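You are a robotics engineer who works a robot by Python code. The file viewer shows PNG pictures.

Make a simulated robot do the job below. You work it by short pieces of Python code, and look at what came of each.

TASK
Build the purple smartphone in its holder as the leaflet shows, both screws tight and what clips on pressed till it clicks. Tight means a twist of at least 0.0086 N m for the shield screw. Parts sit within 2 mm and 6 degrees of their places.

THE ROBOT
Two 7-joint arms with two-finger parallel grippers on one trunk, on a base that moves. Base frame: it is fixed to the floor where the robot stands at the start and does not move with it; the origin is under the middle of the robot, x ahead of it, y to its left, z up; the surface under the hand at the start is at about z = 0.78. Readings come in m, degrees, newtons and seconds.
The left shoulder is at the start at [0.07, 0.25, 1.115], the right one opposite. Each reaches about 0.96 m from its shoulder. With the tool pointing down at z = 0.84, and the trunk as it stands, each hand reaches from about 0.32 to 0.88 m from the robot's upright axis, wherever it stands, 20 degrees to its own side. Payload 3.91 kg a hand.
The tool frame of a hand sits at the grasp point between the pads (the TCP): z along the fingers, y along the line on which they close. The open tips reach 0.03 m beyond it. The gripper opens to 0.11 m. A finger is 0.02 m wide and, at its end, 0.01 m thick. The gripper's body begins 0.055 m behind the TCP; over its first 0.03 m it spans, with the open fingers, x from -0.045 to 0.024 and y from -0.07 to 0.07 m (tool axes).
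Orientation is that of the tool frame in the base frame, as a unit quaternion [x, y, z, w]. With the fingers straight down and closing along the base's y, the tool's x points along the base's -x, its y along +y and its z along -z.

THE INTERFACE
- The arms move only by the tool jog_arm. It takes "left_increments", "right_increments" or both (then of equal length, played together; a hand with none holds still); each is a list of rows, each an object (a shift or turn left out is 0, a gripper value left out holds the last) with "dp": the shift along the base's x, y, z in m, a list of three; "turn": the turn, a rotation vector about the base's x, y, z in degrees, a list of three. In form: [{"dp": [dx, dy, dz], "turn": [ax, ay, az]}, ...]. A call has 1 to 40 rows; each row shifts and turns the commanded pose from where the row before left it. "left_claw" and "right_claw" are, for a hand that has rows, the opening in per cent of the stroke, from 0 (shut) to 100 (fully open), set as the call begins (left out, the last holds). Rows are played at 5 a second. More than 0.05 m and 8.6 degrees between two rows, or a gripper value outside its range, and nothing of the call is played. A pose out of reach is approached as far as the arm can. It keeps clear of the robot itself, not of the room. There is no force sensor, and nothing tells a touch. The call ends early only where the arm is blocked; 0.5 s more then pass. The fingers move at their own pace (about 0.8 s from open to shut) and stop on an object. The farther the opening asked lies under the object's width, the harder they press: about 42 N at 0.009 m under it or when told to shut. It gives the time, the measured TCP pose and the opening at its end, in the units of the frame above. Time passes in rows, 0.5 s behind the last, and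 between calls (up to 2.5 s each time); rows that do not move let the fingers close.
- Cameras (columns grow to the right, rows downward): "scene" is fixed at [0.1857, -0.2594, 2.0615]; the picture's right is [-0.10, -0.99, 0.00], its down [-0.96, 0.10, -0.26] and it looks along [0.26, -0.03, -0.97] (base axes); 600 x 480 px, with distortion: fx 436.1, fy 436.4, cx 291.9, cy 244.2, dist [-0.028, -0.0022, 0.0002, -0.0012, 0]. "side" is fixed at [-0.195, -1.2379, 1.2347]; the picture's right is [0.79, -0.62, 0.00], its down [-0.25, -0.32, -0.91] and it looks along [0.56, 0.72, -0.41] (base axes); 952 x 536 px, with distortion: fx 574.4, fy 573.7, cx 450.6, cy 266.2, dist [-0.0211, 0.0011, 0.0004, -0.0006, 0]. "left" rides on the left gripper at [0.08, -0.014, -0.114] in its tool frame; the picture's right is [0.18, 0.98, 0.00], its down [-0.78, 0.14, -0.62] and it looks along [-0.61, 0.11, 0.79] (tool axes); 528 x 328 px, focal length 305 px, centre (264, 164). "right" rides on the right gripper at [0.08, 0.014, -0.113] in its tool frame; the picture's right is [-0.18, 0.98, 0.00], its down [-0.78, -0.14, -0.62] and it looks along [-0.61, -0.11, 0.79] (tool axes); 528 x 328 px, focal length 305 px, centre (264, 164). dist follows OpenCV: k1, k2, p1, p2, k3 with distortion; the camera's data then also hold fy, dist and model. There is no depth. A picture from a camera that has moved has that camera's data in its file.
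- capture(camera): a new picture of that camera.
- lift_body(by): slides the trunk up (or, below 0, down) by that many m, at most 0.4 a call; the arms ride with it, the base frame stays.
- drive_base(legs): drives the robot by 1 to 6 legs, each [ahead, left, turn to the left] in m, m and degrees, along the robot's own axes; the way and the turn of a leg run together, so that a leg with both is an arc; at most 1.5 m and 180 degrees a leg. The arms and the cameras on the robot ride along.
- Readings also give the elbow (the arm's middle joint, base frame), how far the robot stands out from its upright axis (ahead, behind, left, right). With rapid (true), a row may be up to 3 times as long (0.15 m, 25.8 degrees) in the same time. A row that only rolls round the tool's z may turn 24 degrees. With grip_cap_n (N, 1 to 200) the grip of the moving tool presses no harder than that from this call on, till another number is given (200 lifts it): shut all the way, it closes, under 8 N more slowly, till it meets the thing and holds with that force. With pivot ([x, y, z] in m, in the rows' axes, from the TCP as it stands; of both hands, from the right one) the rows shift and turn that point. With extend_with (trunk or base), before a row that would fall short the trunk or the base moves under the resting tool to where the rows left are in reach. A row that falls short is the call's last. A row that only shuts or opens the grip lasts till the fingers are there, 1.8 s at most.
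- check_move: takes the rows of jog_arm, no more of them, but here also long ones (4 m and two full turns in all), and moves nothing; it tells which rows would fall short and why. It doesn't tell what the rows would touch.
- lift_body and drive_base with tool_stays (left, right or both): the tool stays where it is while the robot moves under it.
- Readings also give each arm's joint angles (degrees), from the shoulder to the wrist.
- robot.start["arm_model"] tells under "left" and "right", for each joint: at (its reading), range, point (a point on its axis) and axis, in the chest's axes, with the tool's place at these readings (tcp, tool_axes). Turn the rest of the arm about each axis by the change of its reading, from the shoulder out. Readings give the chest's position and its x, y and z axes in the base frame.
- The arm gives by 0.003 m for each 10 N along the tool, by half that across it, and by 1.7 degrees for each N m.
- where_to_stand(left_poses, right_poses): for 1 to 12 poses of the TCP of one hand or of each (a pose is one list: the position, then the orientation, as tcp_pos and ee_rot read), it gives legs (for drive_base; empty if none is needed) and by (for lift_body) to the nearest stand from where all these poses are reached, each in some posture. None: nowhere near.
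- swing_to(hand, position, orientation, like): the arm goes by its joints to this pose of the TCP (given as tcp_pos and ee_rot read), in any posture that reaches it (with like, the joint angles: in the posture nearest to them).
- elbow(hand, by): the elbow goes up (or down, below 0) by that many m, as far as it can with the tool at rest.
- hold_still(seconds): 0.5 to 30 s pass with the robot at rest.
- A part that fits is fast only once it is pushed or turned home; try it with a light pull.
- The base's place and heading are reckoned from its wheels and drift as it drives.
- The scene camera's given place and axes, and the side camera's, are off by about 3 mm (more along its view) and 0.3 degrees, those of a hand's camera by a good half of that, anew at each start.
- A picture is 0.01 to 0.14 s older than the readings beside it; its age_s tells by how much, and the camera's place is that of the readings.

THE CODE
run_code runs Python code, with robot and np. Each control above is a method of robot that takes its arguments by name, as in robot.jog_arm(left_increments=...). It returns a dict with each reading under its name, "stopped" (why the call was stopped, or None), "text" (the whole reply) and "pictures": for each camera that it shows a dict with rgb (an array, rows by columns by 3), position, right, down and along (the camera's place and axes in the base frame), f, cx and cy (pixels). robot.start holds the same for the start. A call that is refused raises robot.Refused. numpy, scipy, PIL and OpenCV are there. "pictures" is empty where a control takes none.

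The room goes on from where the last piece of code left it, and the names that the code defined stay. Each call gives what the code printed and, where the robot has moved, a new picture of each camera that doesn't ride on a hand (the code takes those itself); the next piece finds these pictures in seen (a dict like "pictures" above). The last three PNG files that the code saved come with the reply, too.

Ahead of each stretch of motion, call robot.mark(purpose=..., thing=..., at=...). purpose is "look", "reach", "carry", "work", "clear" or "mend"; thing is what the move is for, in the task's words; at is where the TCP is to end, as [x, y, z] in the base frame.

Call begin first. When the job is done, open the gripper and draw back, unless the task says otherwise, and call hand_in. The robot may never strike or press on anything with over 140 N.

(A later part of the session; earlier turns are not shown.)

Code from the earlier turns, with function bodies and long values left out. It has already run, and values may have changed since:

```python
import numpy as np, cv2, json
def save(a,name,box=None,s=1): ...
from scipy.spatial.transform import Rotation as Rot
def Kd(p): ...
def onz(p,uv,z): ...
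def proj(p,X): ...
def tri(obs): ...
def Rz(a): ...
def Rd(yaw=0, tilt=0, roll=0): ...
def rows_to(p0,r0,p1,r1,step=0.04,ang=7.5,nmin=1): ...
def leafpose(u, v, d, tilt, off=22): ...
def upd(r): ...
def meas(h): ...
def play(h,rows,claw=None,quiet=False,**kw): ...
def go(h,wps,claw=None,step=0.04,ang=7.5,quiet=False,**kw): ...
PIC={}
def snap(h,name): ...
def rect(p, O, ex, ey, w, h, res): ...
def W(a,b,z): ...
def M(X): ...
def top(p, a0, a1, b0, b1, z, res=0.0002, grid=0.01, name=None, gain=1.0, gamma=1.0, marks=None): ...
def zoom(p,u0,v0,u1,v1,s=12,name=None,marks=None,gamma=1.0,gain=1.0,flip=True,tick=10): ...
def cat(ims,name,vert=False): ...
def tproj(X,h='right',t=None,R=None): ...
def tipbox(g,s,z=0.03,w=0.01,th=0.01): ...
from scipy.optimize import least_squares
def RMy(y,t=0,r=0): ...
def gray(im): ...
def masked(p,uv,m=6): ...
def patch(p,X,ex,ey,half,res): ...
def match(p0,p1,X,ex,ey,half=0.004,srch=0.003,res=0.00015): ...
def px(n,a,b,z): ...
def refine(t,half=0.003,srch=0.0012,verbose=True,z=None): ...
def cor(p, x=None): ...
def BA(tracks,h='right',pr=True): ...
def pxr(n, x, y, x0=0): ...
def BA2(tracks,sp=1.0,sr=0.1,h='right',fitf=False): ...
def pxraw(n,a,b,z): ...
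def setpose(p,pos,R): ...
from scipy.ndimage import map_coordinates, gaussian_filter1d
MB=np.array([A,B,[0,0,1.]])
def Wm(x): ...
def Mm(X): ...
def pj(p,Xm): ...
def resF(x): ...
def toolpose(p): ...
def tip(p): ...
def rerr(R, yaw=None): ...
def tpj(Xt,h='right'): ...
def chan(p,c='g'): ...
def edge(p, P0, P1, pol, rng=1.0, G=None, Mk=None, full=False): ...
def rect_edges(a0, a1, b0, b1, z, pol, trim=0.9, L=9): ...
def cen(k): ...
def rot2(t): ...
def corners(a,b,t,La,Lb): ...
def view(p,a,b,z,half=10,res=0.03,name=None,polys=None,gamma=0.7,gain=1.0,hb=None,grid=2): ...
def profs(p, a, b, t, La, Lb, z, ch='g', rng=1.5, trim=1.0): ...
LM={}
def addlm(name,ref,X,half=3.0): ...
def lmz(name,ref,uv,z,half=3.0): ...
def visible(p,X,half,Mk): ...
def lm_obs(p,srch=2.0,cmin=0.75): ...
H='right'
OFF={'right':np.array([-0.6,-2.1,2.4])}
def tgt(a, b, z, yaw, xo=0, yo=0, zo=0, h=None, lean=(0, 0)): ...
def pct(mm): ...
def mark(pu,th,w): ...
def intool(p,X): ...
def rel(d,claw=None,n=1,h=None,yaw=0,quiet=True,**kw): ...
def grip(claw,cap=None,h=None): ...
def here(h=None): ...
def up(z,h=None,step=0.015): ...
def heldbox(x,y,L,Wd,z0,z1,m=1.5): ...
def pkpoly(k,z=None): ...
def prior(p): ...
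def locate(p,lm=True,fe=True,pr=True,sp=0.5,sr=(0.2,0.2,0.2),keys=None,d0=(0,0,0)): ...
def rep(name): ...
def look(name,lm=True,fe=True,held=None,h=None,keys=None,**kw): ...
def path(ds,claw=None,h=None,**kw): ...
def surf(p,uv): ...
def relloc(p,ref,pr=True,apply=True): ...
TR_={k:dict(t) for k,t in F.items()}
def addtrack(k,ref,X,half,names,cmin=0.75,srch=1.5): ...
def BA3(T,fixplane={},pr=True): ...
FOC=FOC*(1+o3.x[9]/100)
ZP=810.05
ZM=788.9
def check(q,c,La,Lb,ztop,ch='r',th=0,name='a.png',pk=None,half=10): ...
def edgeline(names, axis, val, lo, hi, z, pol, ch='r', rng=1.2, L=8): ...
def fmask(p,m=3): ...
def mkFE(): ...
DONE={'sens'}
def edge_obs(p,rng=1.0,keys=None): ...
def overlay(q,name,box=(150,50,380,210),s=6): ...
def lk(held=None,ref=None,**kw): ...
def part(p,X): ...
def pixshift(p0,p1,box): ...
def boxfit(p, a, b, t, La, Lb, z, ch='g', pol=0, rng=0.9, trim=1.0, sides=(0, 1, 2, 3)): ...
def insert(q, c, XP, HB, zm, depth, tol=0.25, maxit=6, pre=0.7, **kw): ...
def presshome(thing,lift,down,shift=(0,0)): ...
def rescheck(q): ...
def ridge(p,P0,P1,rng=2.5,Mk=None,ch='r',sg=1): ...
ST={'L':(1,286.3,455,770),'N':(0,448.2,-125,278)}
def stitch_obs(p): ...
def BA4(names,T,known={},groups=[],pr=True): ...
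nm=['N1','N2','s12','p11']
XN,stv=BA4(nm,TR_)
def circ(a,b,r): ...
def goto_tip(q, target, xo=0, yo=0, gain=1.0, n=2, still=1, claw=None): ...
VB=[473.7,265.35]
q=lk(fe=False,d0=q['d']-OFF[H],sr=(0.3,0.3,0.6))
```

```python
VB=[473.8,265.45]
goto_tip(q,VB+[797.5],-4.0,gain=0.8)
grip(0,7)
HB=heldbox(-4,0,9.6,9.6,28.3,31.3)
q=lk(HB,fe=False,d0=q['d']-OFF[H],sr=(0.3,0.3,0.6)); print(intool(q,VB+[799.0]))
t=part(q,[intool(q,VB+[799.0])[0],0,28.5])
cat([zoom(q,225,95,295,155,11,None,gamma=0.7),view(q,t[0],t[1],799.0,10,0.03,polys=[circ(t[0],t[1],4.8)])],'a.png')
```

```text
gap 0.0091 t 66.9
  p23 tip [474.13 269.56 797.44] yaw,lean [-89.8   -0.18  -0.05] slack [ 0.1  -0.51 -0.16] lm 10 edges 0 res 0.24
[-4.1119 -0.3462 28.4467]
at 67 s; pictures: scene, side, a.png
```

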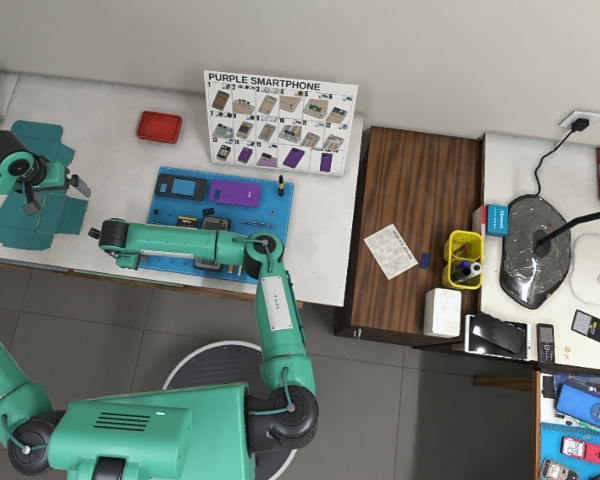

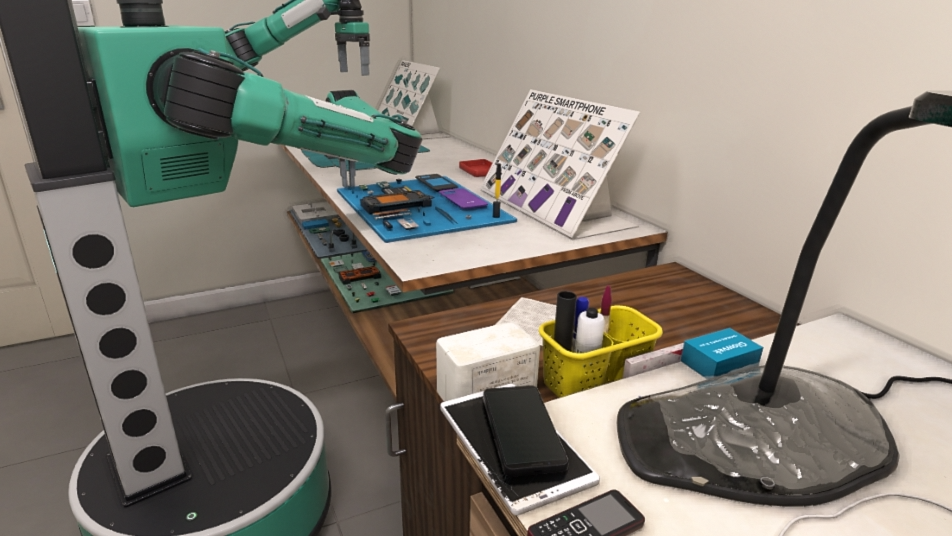

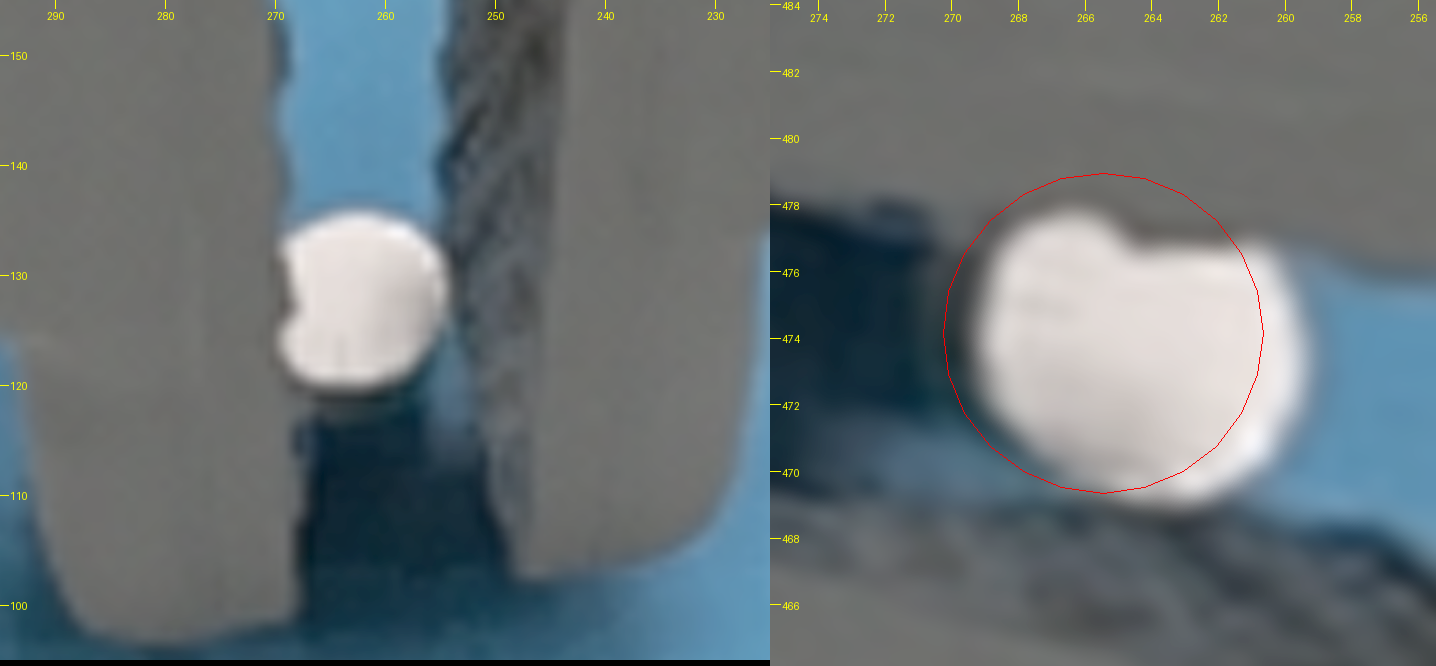

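```python
c=cen('vib'); XP=[-5.2,0,31.15]
OFF['right']=np.array([1.4,-2.6,1.9])
w=tgt(c[0],c[1]+0.7,813,-90,XP[0])
mark('carry','vibration motor',w)
go(H,[up(812,step=0.008),tgt(476,240,822,-90,XP[0]),tgt(c[0],c[1]+5,821,-90,XP[0]),w+(0.005,),w])
HB=heldbox(-5,0,9.6,9.6,27.3,31.3)
q=lk(HB,sp=0.8); e=c-part(q,XP)[:2]; print('err',e.round(2),'bottom',(part(q,XP)[2]-ZP).round(2),pixshift(PIC['p23'],q,(253,116,270,138))); rescheck(q)
t=part(q,XP); zt=tip(q)[2]+1.55
cat([view(q,t[0],t[1],zt,10,0.03,polys=[circ(t[0],t[1],4.8)]),view(q,c[0],c[1],ZP,10,0.03,polys=[pkpoly('vib')[:,:2]])],'a.png'); overlay(q,'b.png',(150,20,400,210),5)
```

```text
right t 69.3 pos [ 0.489  -0.0641  0.8422] err mm [-0.4 -3.2  1.1] rot err [0.13 0.39 0.15] gap 0.0091 stopped None
  p24 tip [491.59  54.16 812.81] yaw,lean [-89.93  -0.51  -0.21] slack [ 0.33 -0.82 -0.19] lm 2 edges 103 res 0.58
err [-0.33  0.13] bottom 1.63 (np.float64(-0.125), np.float64(0.0), 0.95)
{('main', (1, 0)): (-0.0, 8), ('main', (0, -1)): (-0.13, 3), ('main', (-1, 0)): (-0.0, 9), ('bat', (1, 0)): (0.01, 10), ('bat', (0, -1)): (-0.03, 12), ('bat', (-1, 0)): (0.12, 8), ('bat', (0, 1)): (-0.35, 2), ('chg', (1, 0)): (0.06, 6), ('chg', (-1, 0)): (0.17, 6), ('chg', (0, 1)): (-0.0, 4), ('ant', (1, 0)): (0.18, 2), ('ant', (0, -1)): (-0.0, 3), ('ant', (-1, 0)): (0.05, 2), ('ant', (0, 1)): (0.02, 3), ('rim', (0, -1)): (0.05, 16), ('rim', (-1, 0)): (-0.1, 9)}
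at 69 s; pictures: scene, side, a.png, b.png
```

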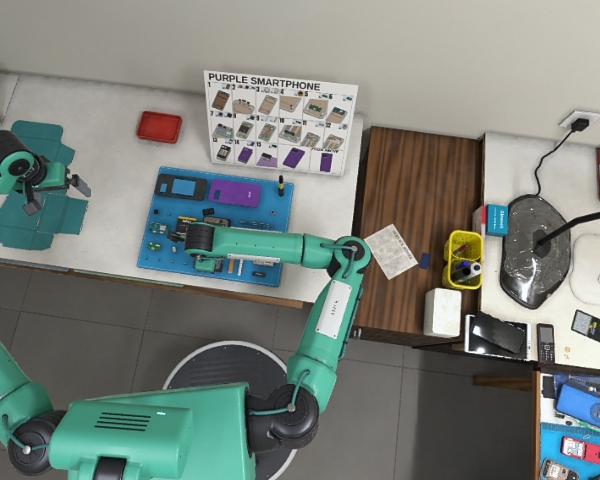

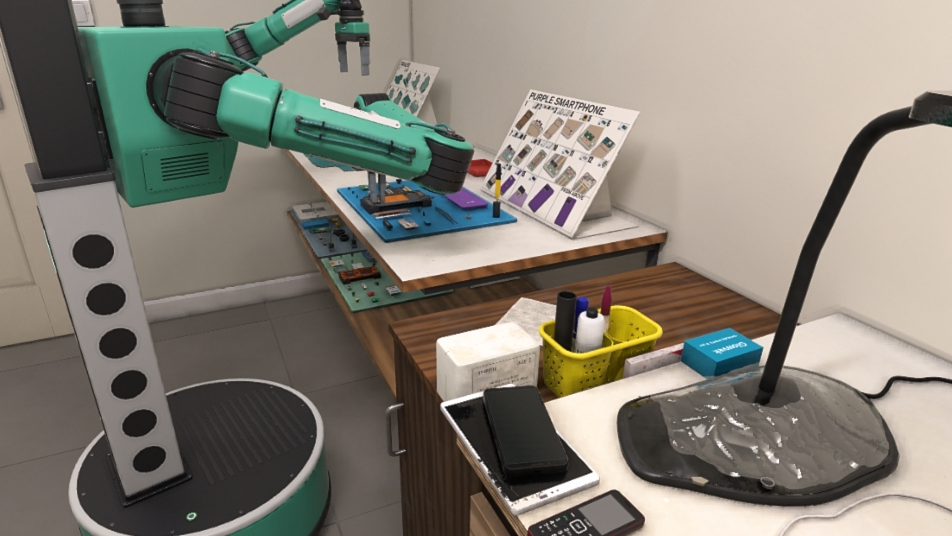

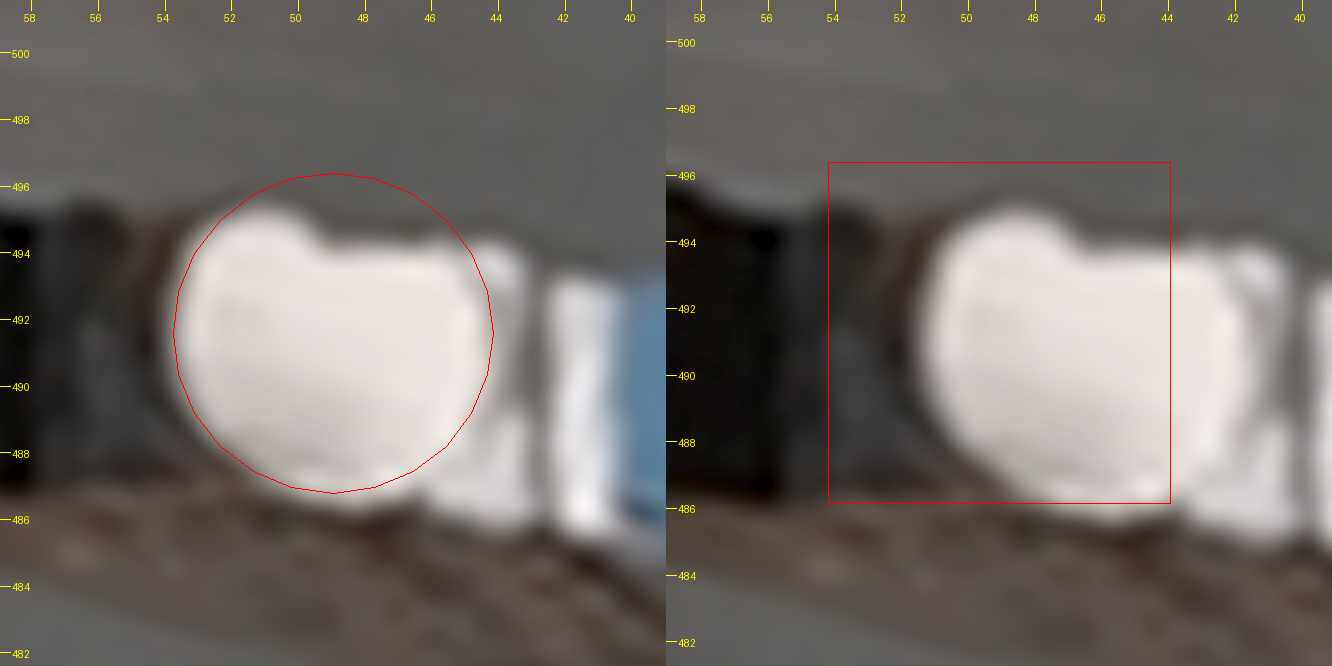

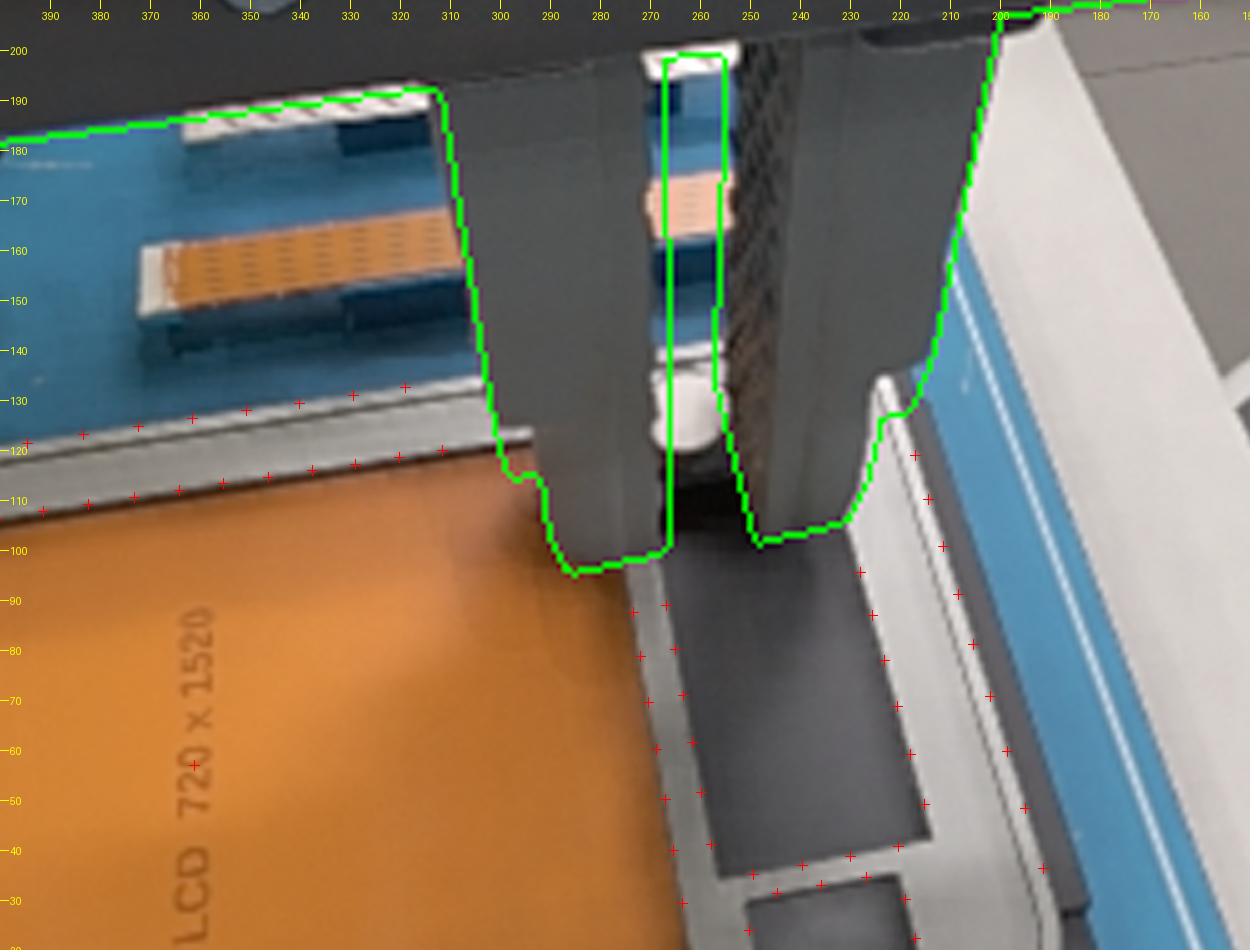

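```python
path([(-0.33,0.85,-1.1),(0,0,-1.1),(0,0,-1.0),(0,0,0)])
q=lk(HB,d0=q['d']-OFF[H]+[0,0,0.8],sp=0.8); e=c-part(q,XP)[:2]; print('err',e.round(2),'bottom',(part(q,XP)[2]-ZP).round(2),pixshift(PIC['p24'],q,(255,116,270,134)))
def ck(q,XP,ztop,poly,pk,name='a.png',half=10,gamma=0.7,zm=None):
    t=part(q,XP); zt=tip(q)[2]+30-ztop; c=cen(pk)
    cat([view(q,t[0],t[1],zt,half,half/333,polys=[poly(t[0],t[1])],gamma=gamma),view(q,c[0],c[1],zm or ZP,half,half/333,polys=[pkpoly(pk)[:,:2]],gamma=gamma)],name)
ck(q,XP,28.45,lambda a,b:circ(a,b,4.8),'vib',gamma=0.55)
```

```text
p25 tip [491.2   55.26 809.86] yaw,lean [-89.92  -0.49  -0.25] slack [ 0.28 -0.57  0.06] lm 2 edges 104 res 0.47
err [ 0.05 -0.98] bottom -1.32 (np.float64(0.0), np.float64(-0.125), 1.0)
at 70 s; pictures: scene, side, a.png
```

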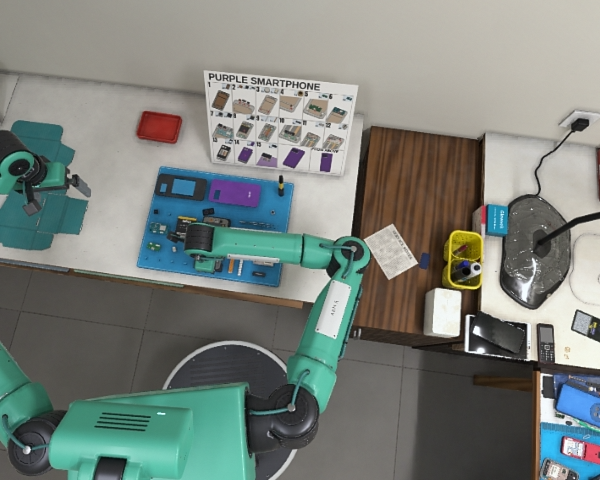

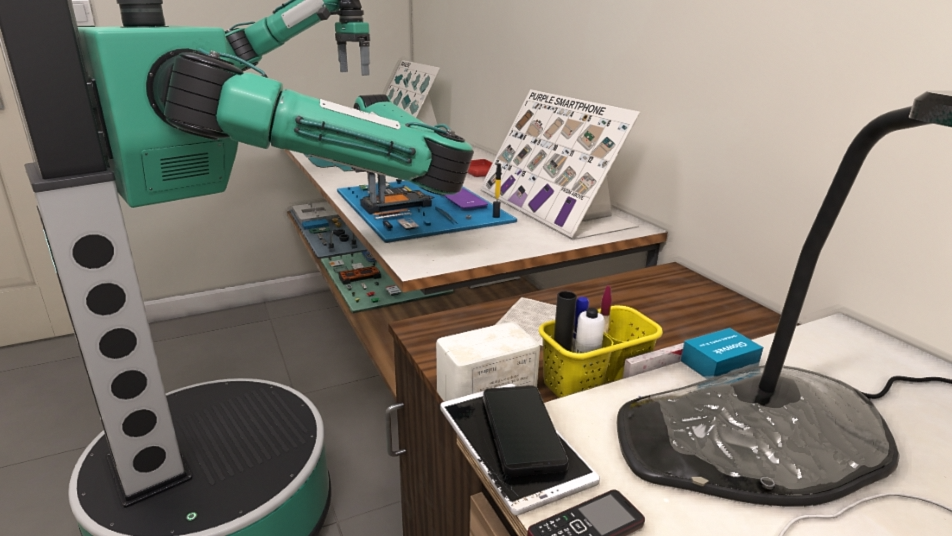

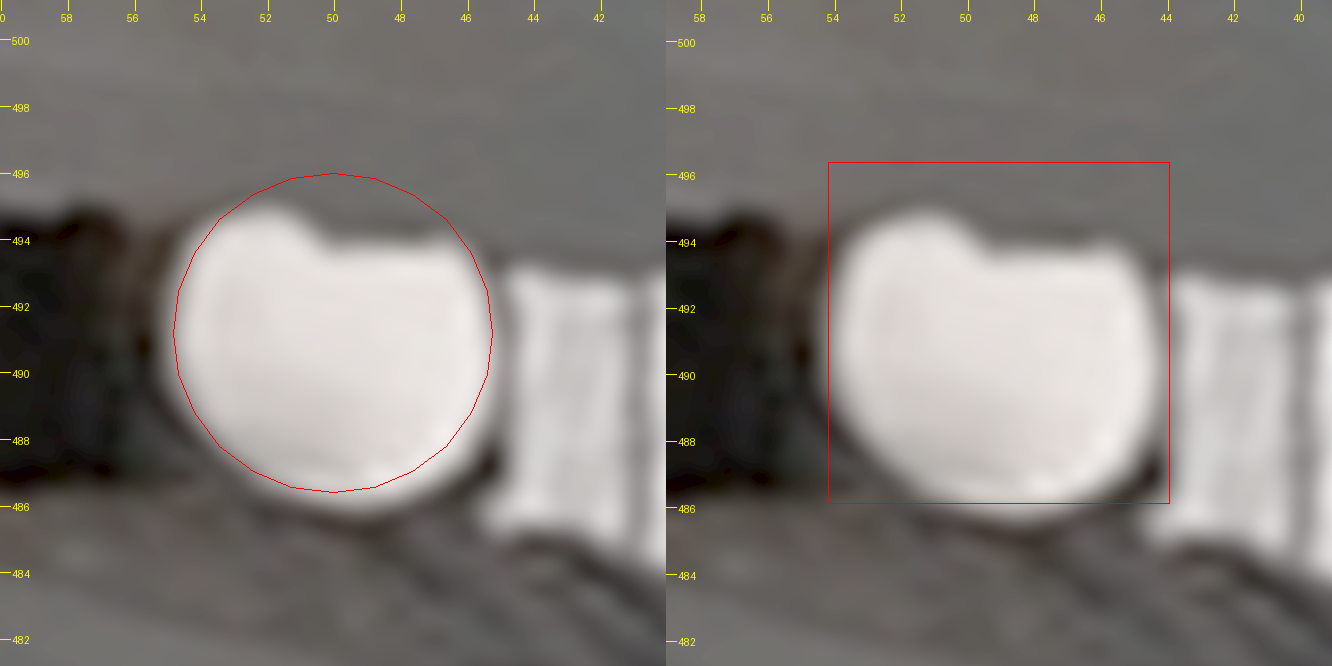

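```python
XP=[-4.1,0,29.4]
e=c-part(q,XP)[:2]; print(e)
path([(e[0]*0.3,e[1]*0.3,0.5),(e[0]*0.7,e[1]*0.7,0),(0,0,-0.3),(0,0,0)])
q=lk(HB,d0=q['d']-OFF[H],sp=0.8); e=c-part(q,XP)[:2]; print('err',e.round(2),'bottom',(part(q,XP)[2]-ZP).round(2))
if np.abs(e).max()>0.22:
    path([(e[0],e[1],0),(0,0,0)])
    q=lk(HB,d0=q['d']-OFF[H],sp=0.8); e=c-part(q,XP)[:2]; print('err',e.round(2),'bottom',(part(q,XP)[2]-ZP).round(2))
ck(q,XP,26.7,lambda a,b:circ(a,b,4.8),'vib',gamma=0.55)
```

```text
[ 0.0408 -2.0855]
  p26 tip [491.2   53.53 810.07] yaw,lean [-89.92  -0.49  -0.24] slack [ 0.23 -0.22  0.07] lm 1 edges 103 res 0.54
err [ 0.04 -0.35] bottom 0.64
  p27 tip [491.59  53.01 810.18] yaw,lean [-89.91  -0.51  -0.21] slack [ 0.58 -0.39  0.18] lm 1 edges 101 res 0.57
err [-0.35  0.17] bottom 0.74
at 72 s; pictures: scene, side, a.png
```

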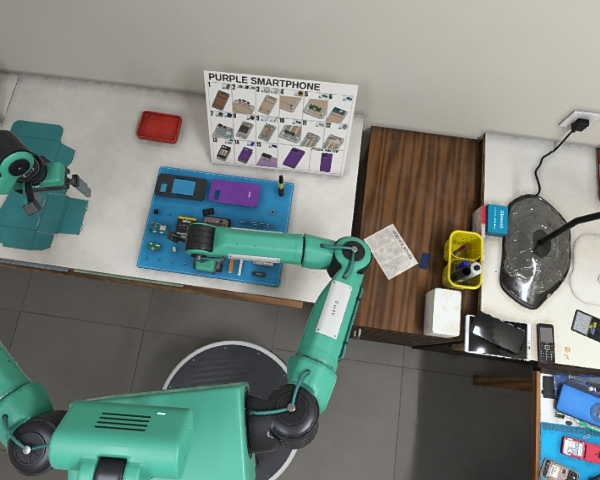

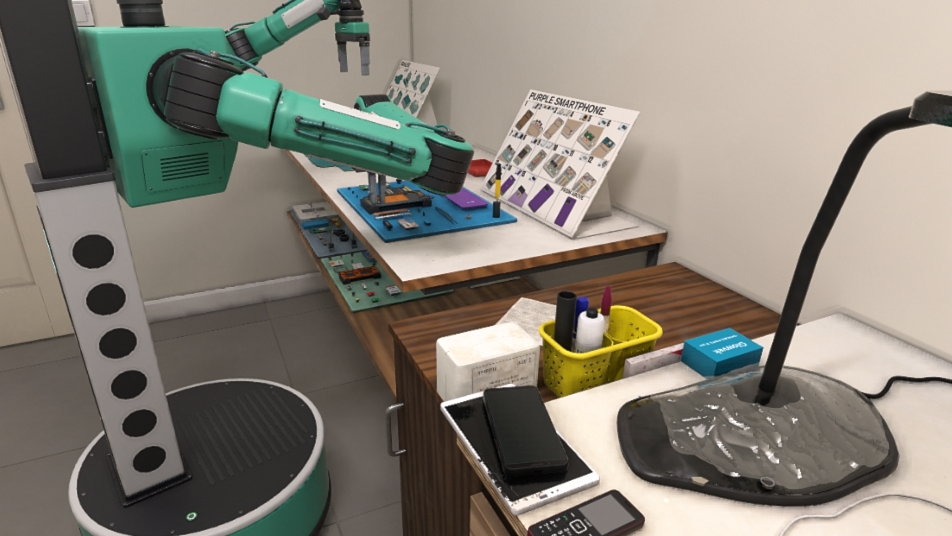

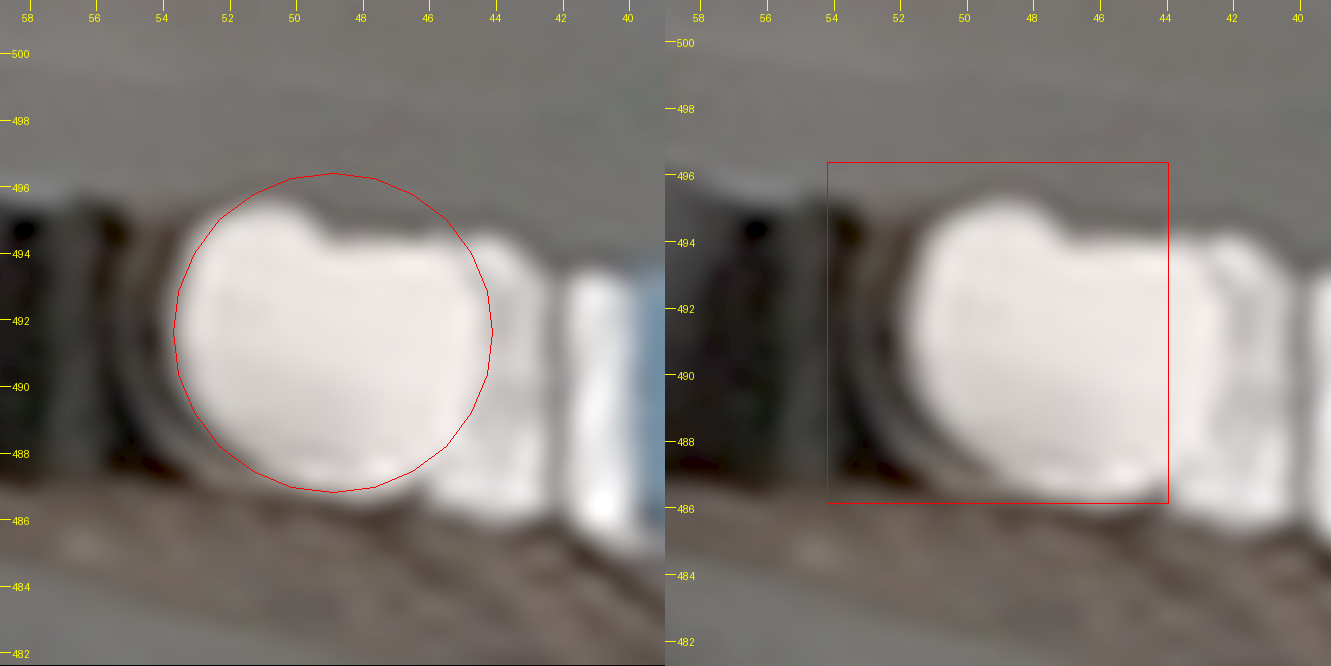

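```python
for i in range(3):
    path([(e[0],e[1],-0.25 if i==0 else 0),(0,0,0)])
    q=lk(HB,d0=q['d']-OFF[H],sp=0.8); e=c-part(q,XP)[:2]; print('err',e.round(2),'bottom',(part(q,XP)[2]-ZP).round(2))
    if np.abs(e).max()<0.22: break
if np.abs(e).max()<0.22:
    mark('clear','vibration motor',up(813))
    grip(pct(13))
    q=lk(HB,d0=q['d']-OFF[H],sp=0.8)
cat([view(q,c[0],c[1],ZP,10,0.03,polys=[pkpoly('vib')[:,:2]],gamma=0.55),zoom(q,235,105,290,152,14,gamma=0.55)],'a.png')
```

```text
p28 tip [491.11  53.22 809.81] yaw,lean [-89.93  -0.45  -0.23] slack [ 0.45 -0.34  0.06] lm 1 edges 102 res 0.54
err [ 0.14 -0.04] bottom 0.38
 gap 0.0123 t 73.4
  p29 tip [490.77  53.41 809.78] yaw,lean [-89.95  -0.42  -0.33] slack [ 0.11 -0.15  0.03] lm 1 edges 102 res 0.55
at 73 s; pictures: scene, side, a.png
```

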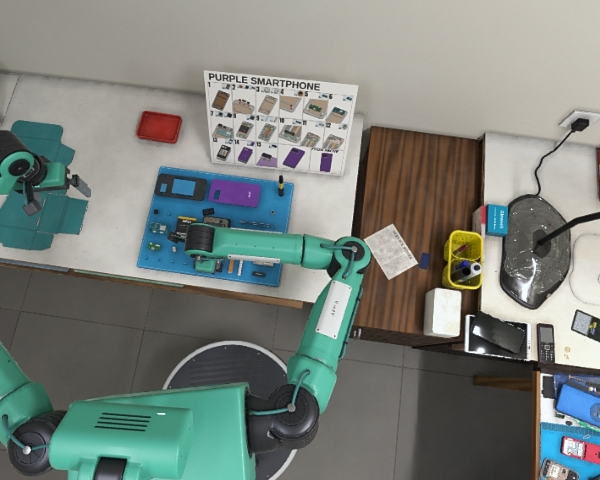

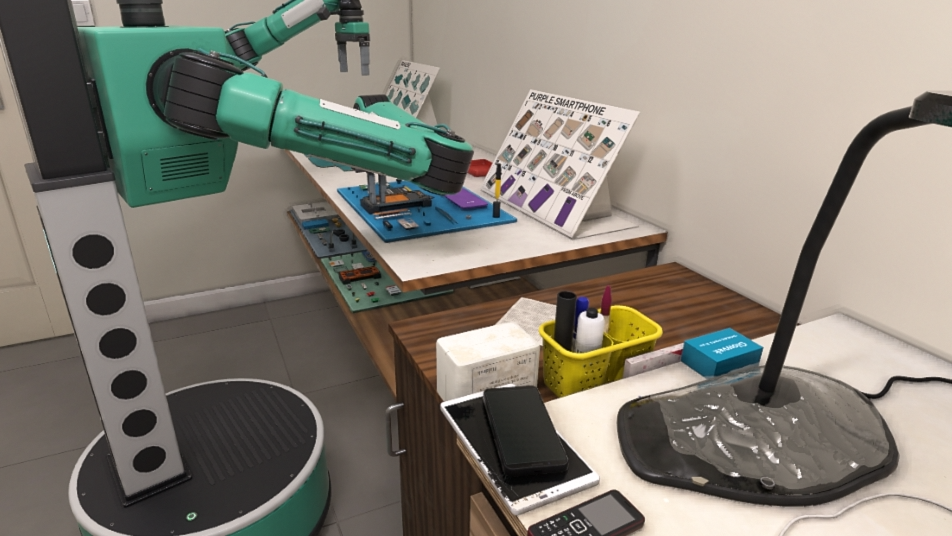

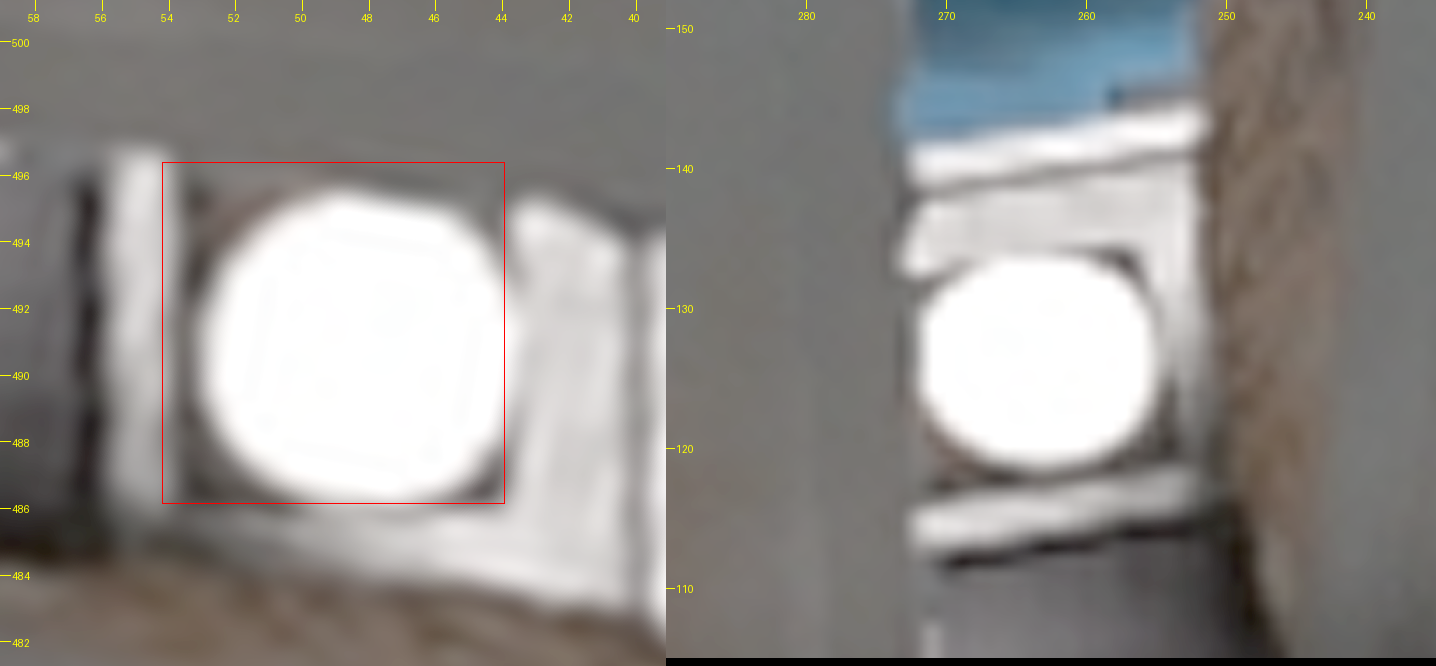

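```python
DONE.add('vib'); mkFE()
presshome('vibration motor',3.5,5.3)
q=lk(None,d0=[0.2,-0.3,2.5],sp=1.0)
w=tgt(512,187,811,-75,5)
mark('reach','antenna block',tgt(512,187,798,-75,5))
path([(0,0,6),(0,5,9)])
q=lk(); view(q,487,50,ZP,15,0.04,'c.png',polys=[pkpoly(k)[:,:2] for k in('vib','mic')],gamma=1)
go(H,[tgt(508,160,823,-78,5),w+(0.02,),w],claw=pct(20))
q=lk(sp=0.8,sr=(0.3,0.3,0.4)); PIC['N3']=q
save(q['rgb'][::-1,::-1].copy(),'a.png',None,3)
view(q,512,187,799,14,0.03,'b.png')
```

```text
p30 tip [490.32  53.63 810.42] yaw,lean [-89.89  -0.12  -0.28] slack [-0.33  0.07  2.47] lm 2 edges 107 res 0.55
  p31 tip [490.33  59.06 822.46] yaw,lean [-89.93  -0.25  -0.38] slack [-0.33  0.5  -0.49] lm 3 edges 117 res 0.6
right t 78.3 pos [0.5402 0.0552 0.8395] err mm [-1.  -2.1  0.4] rot err [-0.24  0.08 -0.15] gap 0.0203 stopped None
  p32 tip [513.28 182.17 811.04] yaw,lean [-74.87  -0.04  -0.05] slack [-0.01 -0.    0.04] lm 2 edges 0 res 0.25
at 78 s; pictures: scene, side, c.png, a.png, b.png
```

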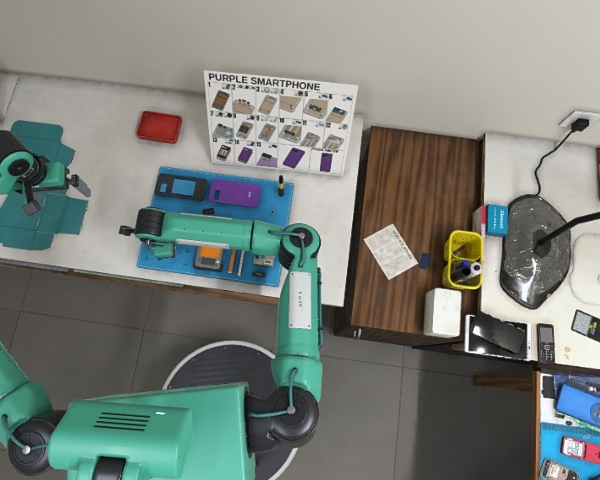

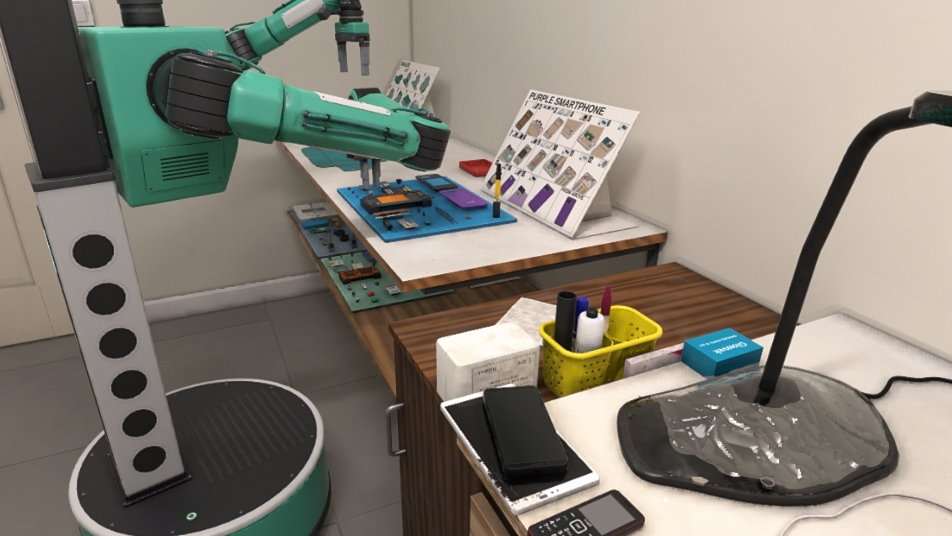

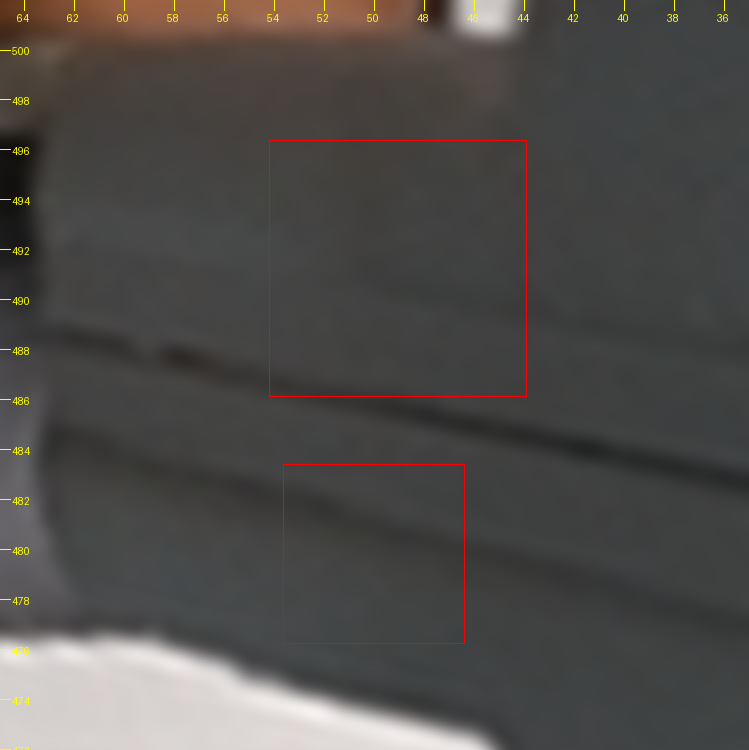

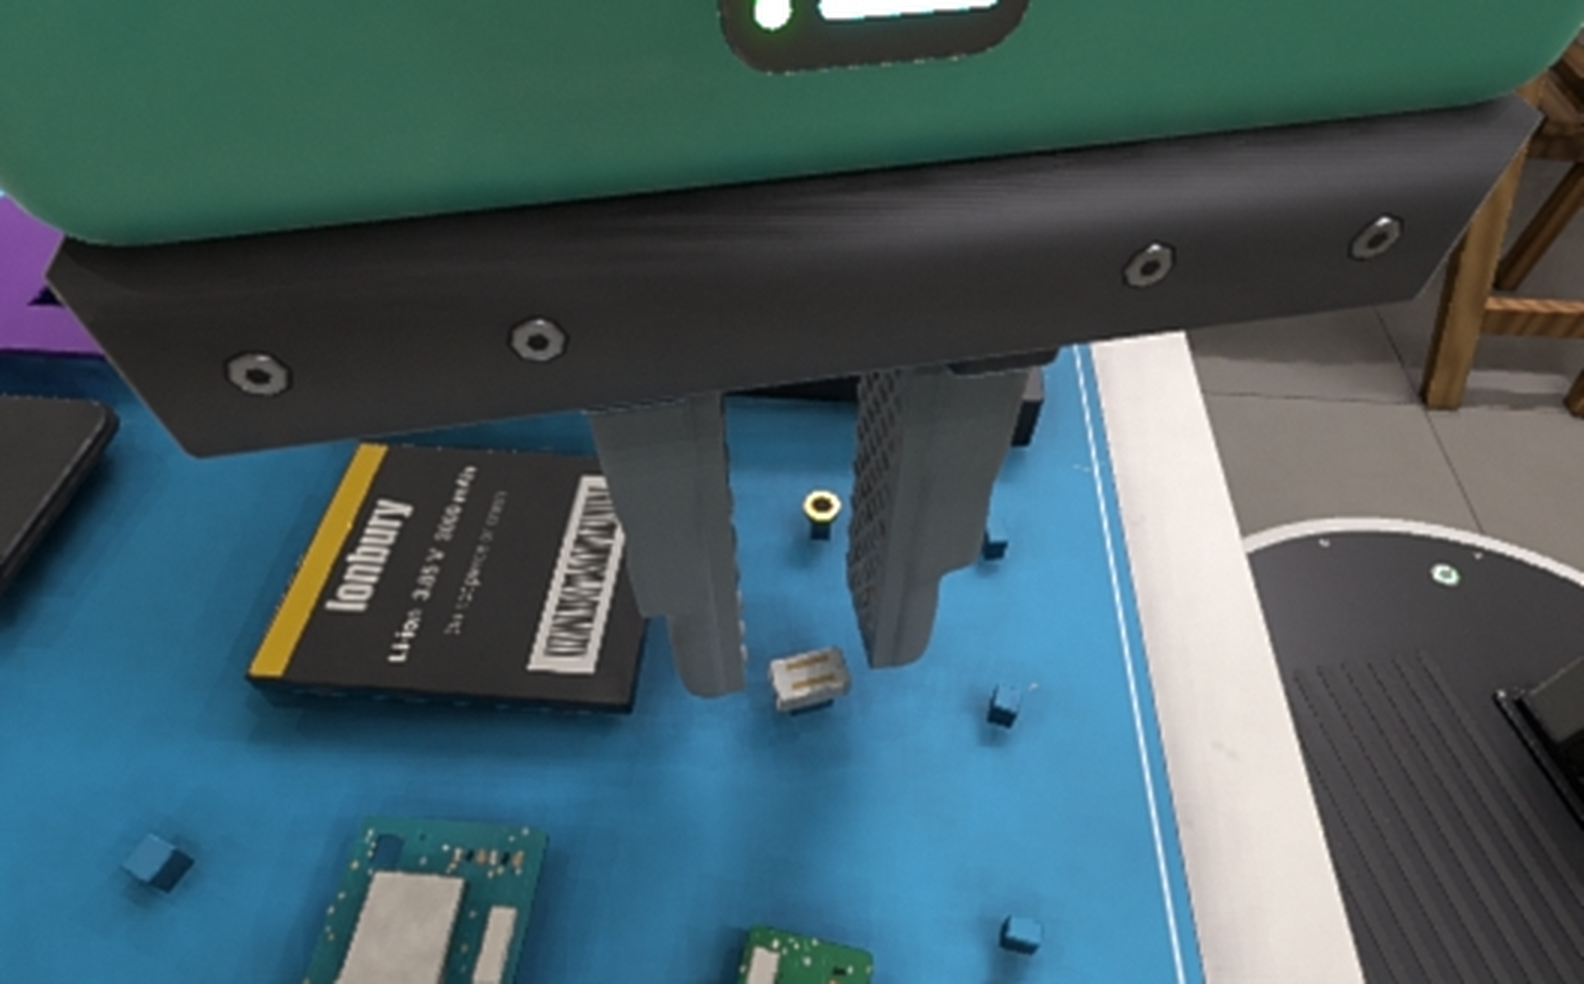

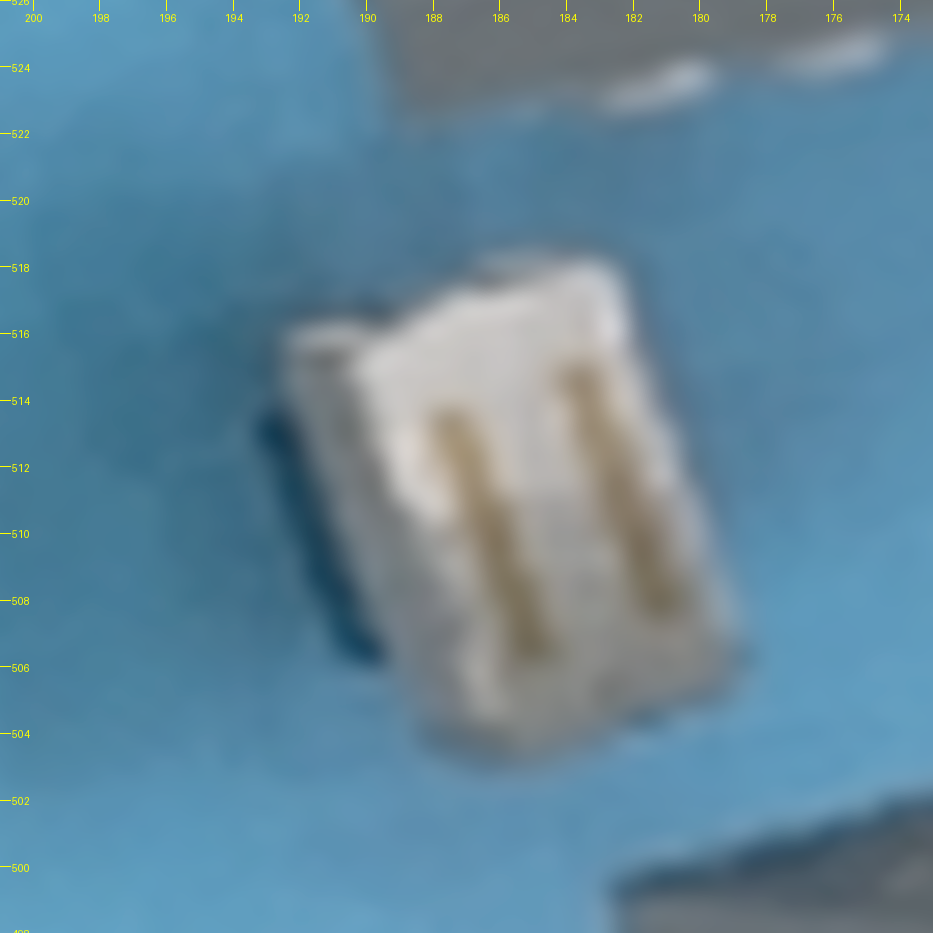

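```python
nm=['N1','N2','N3','s12','p11']
TR_.pop('vib',None)
for k,ref,X,hf in [('mic','N1',[511.3,145.6,799.5],3.6),('post1','N3',[472.3,225.9,795.5],2.6),('post2','N3',[473,186.5,795.5],2.8),('spk2','N1',[467.7,179.8,ZM],1.5),('scr4','N1',[450.5,122.5,ZM],3),('bbar','N3',[556,184,800.2],5),('bion','N3',[600.6,165.5,800.2],6),('bli','N3',[587,185,800.2],5)]:
    TR_.pop(k,None); addtrack(k,ref,X,hf,nm,0.6,2.0)
for k in ['cc2','mcan']: addtrack(k,'N2',XN[k],5 if k=='cc2' else 9,nm)
print()
XN,stv=BA4(nm,TR_,known={'spk2':ZM,'scr4':ZM,'bion':800.2,'bli':800.2,'bbar':800.2})
cat([view(PIC[n],473,186.5,795.5,7,0.03) for n in ['N1','N3']]+[view(PIC[n],511,145.6,799.5,7,0.03) for n in ['N1']],'a.png')
cat([view(PIC[n],473,226,795.5,7,0.03) for n in ['N1','N3']]+[view(PIC[n],511,145.6,799.5,7,0.03) for n in ['N3']],'b.png')
q=PIC['N3']; profs(q,510.8,185,18.5,13.4,7.6,800.3,'r',2.8); boxfit(q,510.8,185,18.5,13.4,7.6,800.3,'r',-1)
```

```text
mic ['N1']; post1 ['N3', 'N1']; post2 ['N3']; spk2 ['N1', 'N3']; scr4 ['N1', 'N3']; bbar ['N3', 's12', 'p11']; bion ['N3', 's12', 'p11']; bli ['N3', 's12', 'p11']; cc2 ['N2', 'N1']; mcan ['N2', 's12', 'p11']; 
N1 [ 0.07  0.98 -0.88 -0.54  0.01 -0.12] 20 tip [497.07 205.98 827.12]
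N2 [ 0.29 -1.33  0.07 -0.05  0.27  0.71] 12 tip [473.79 267.67 810.07]
N3 [ 0.52  0.09 -0.85 -0.4  -0.02 -0.14] 11 tip [513.82 182.26 810.15]
s12 [ 0.75  0.35 -0.17 -0.2  -0.02 -0.03] 3 tip [603.35  91.41 821.23]
p11 [-0.02  0.26  3.29 -0.08  0.27 -0.07] 2 tip [608.42  75.75 810.55]
stitch {'L': np.float64(286.32), 'N': np.float64(448.43)} cost 77.9 410
cusb [504.32 249.37 798.32] 0.1 2 | cc1 [518.09 259.17 798.2 ] 0.2 2 | cc2 [515.42 237.42 798.43] 0.3 2 | cres [507.14 263.44 797.52] 0.3 2 | mhole [559.1  270.08 797.32] 0.4 3 | mc1 [556.82 256.39 797.93] 0.1 4 | ms1 [576.19 265.04 798.76] 0.0 2 | ms2 [577.03 249.01 798.69] 0.1 3 | mres [563.41 255.85 797.42] 0.1 4 | mcan [571.05 233.21 799.71] 0.6 3 | post1 [473.61 226.68 796.76] 0.0 2 | spk2 [467.73 179.72 788.9 ] 0.1 2 | scr4 [450.47 122.57 788.9 ] 0.2 2 | bbar [556.28 184.31 800.21] 0.1 3 | bion [600.63 165.56 800.2 ] 0.1 3 | bli [587.13 185.1  800.2 ] 0.1 3 |    +a slope 0.11 [(-2.23, 30), (0.59, -120)]
   -b slope -0.52 [(-2.65, -25), (-1.51, 28), (-0.25, -77)]
   -a slope -0.19 [(-2.14, -11), (-0.97, -28), (0.41, -13), (2.66, 7)]
   +b slope 0.47 [(-2.05, -31), (-0.76, 35), (0.74, -67), (2.63, -44)]
   +a off 0.57 turn 14.8 n 2 sd 0.00
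   -b off -0.19 turn 21.0 n 3 sd 0.04
   +b off 0.65 turn 19.6 n 3 sd 0.13
at 78 s; pictures: a.png, b.png
```

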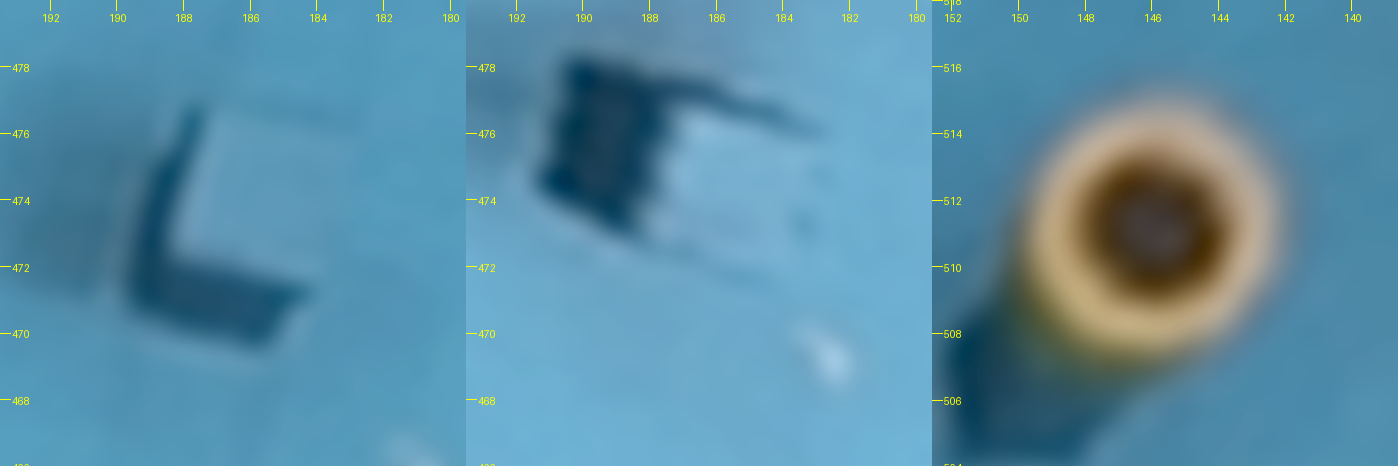

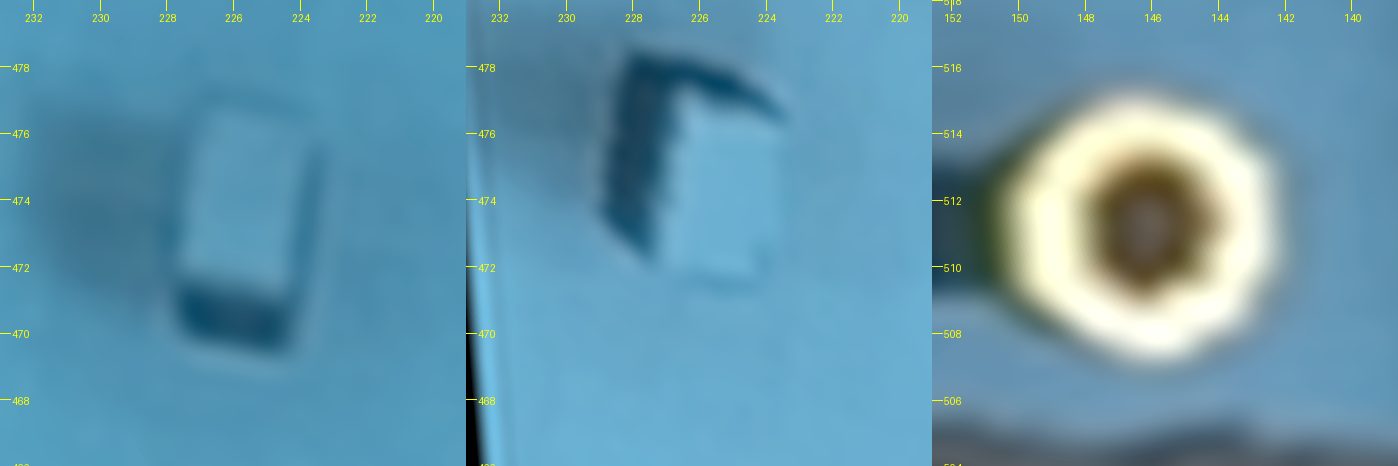

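```python
for k,ref,hf in [('post1','N3',2.6),('spk2','N1',1.5),('scr4','N1',3),('bbar','N3',5),('bli','N3',5)]: lmz(k,ref,TR_[k][ref],XN[k][2],hf)
LM.pop('post1'); addlm('post1','N3',[474.2,225.4,794.9],2.2); addlm('post2','N3',[474.5,185.6,794.9],2.4); addlm('mic','N3',[511.2,145.9,799.1],3.6); addlm('bion','N3',XN['bion'],6)
AN=[511.1,185.55]; q=PIC['N3']; OFF['right']=0.5*OFF['right']+0.5*q['d']
w=tgt(*AN,802.3,-70,5.3)
go(H,[w+(0.005,),w])
q=lk(fe=False,sp=0.7,sr=(0.3,0.3,0.4)); print(intool(q,AN+[800.5]))
profs(q,*AN,20,13.6,7.8,800.5,'r',2.8); boxfit(q,*AN,20,13.6,7.8,800.5,'r',-1)
cat([zoom(q,225,75,295,135,11,None,gamma=0.7),view(q,*AN,800.5,11,0.033,polys=[corners(*AN,20,13.6,7.8)])],'a.png')
```

```text
right t 79.7 pos [0.5408 0.0533 0.8318] err mm [ 0.6 -2.6  1. ] rot err [-0.18  0.31  0.12] gap 0.0203 stopped None
  p33 tip [513.07 180.24 801.95] yaw,lean [-69.84  -0.11  -0.42] slack [ 0.15 -0.33 -0.35] lm 9 edges 0 res 0.31
[ 5.6733 -0.0086 31.4181]
   +a slope 0.07 [(0.05, -108)]
   -b slope -0.54 [(-2.47, -31), (-1.27, 25), (-0.04, -64)]
   -a slope -0.16 [(-0.19, -55)]
   +b slope 0.49 [(-2.56, -28), (-1.3, 35), (0.17, -67), (2.36, -70)]
   +a off 0.07 turn 24.9 n 2 sd 0.00
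   -b off 0.05 turn 22.1 n 3 sd 0.14
   -a off -0.21 turn 23.7 n 2 sd 0.00
   +b off 0.13 turn 22.0 n 3 sd 0.06
at 80 s; pictures: scene, side, a.png
```

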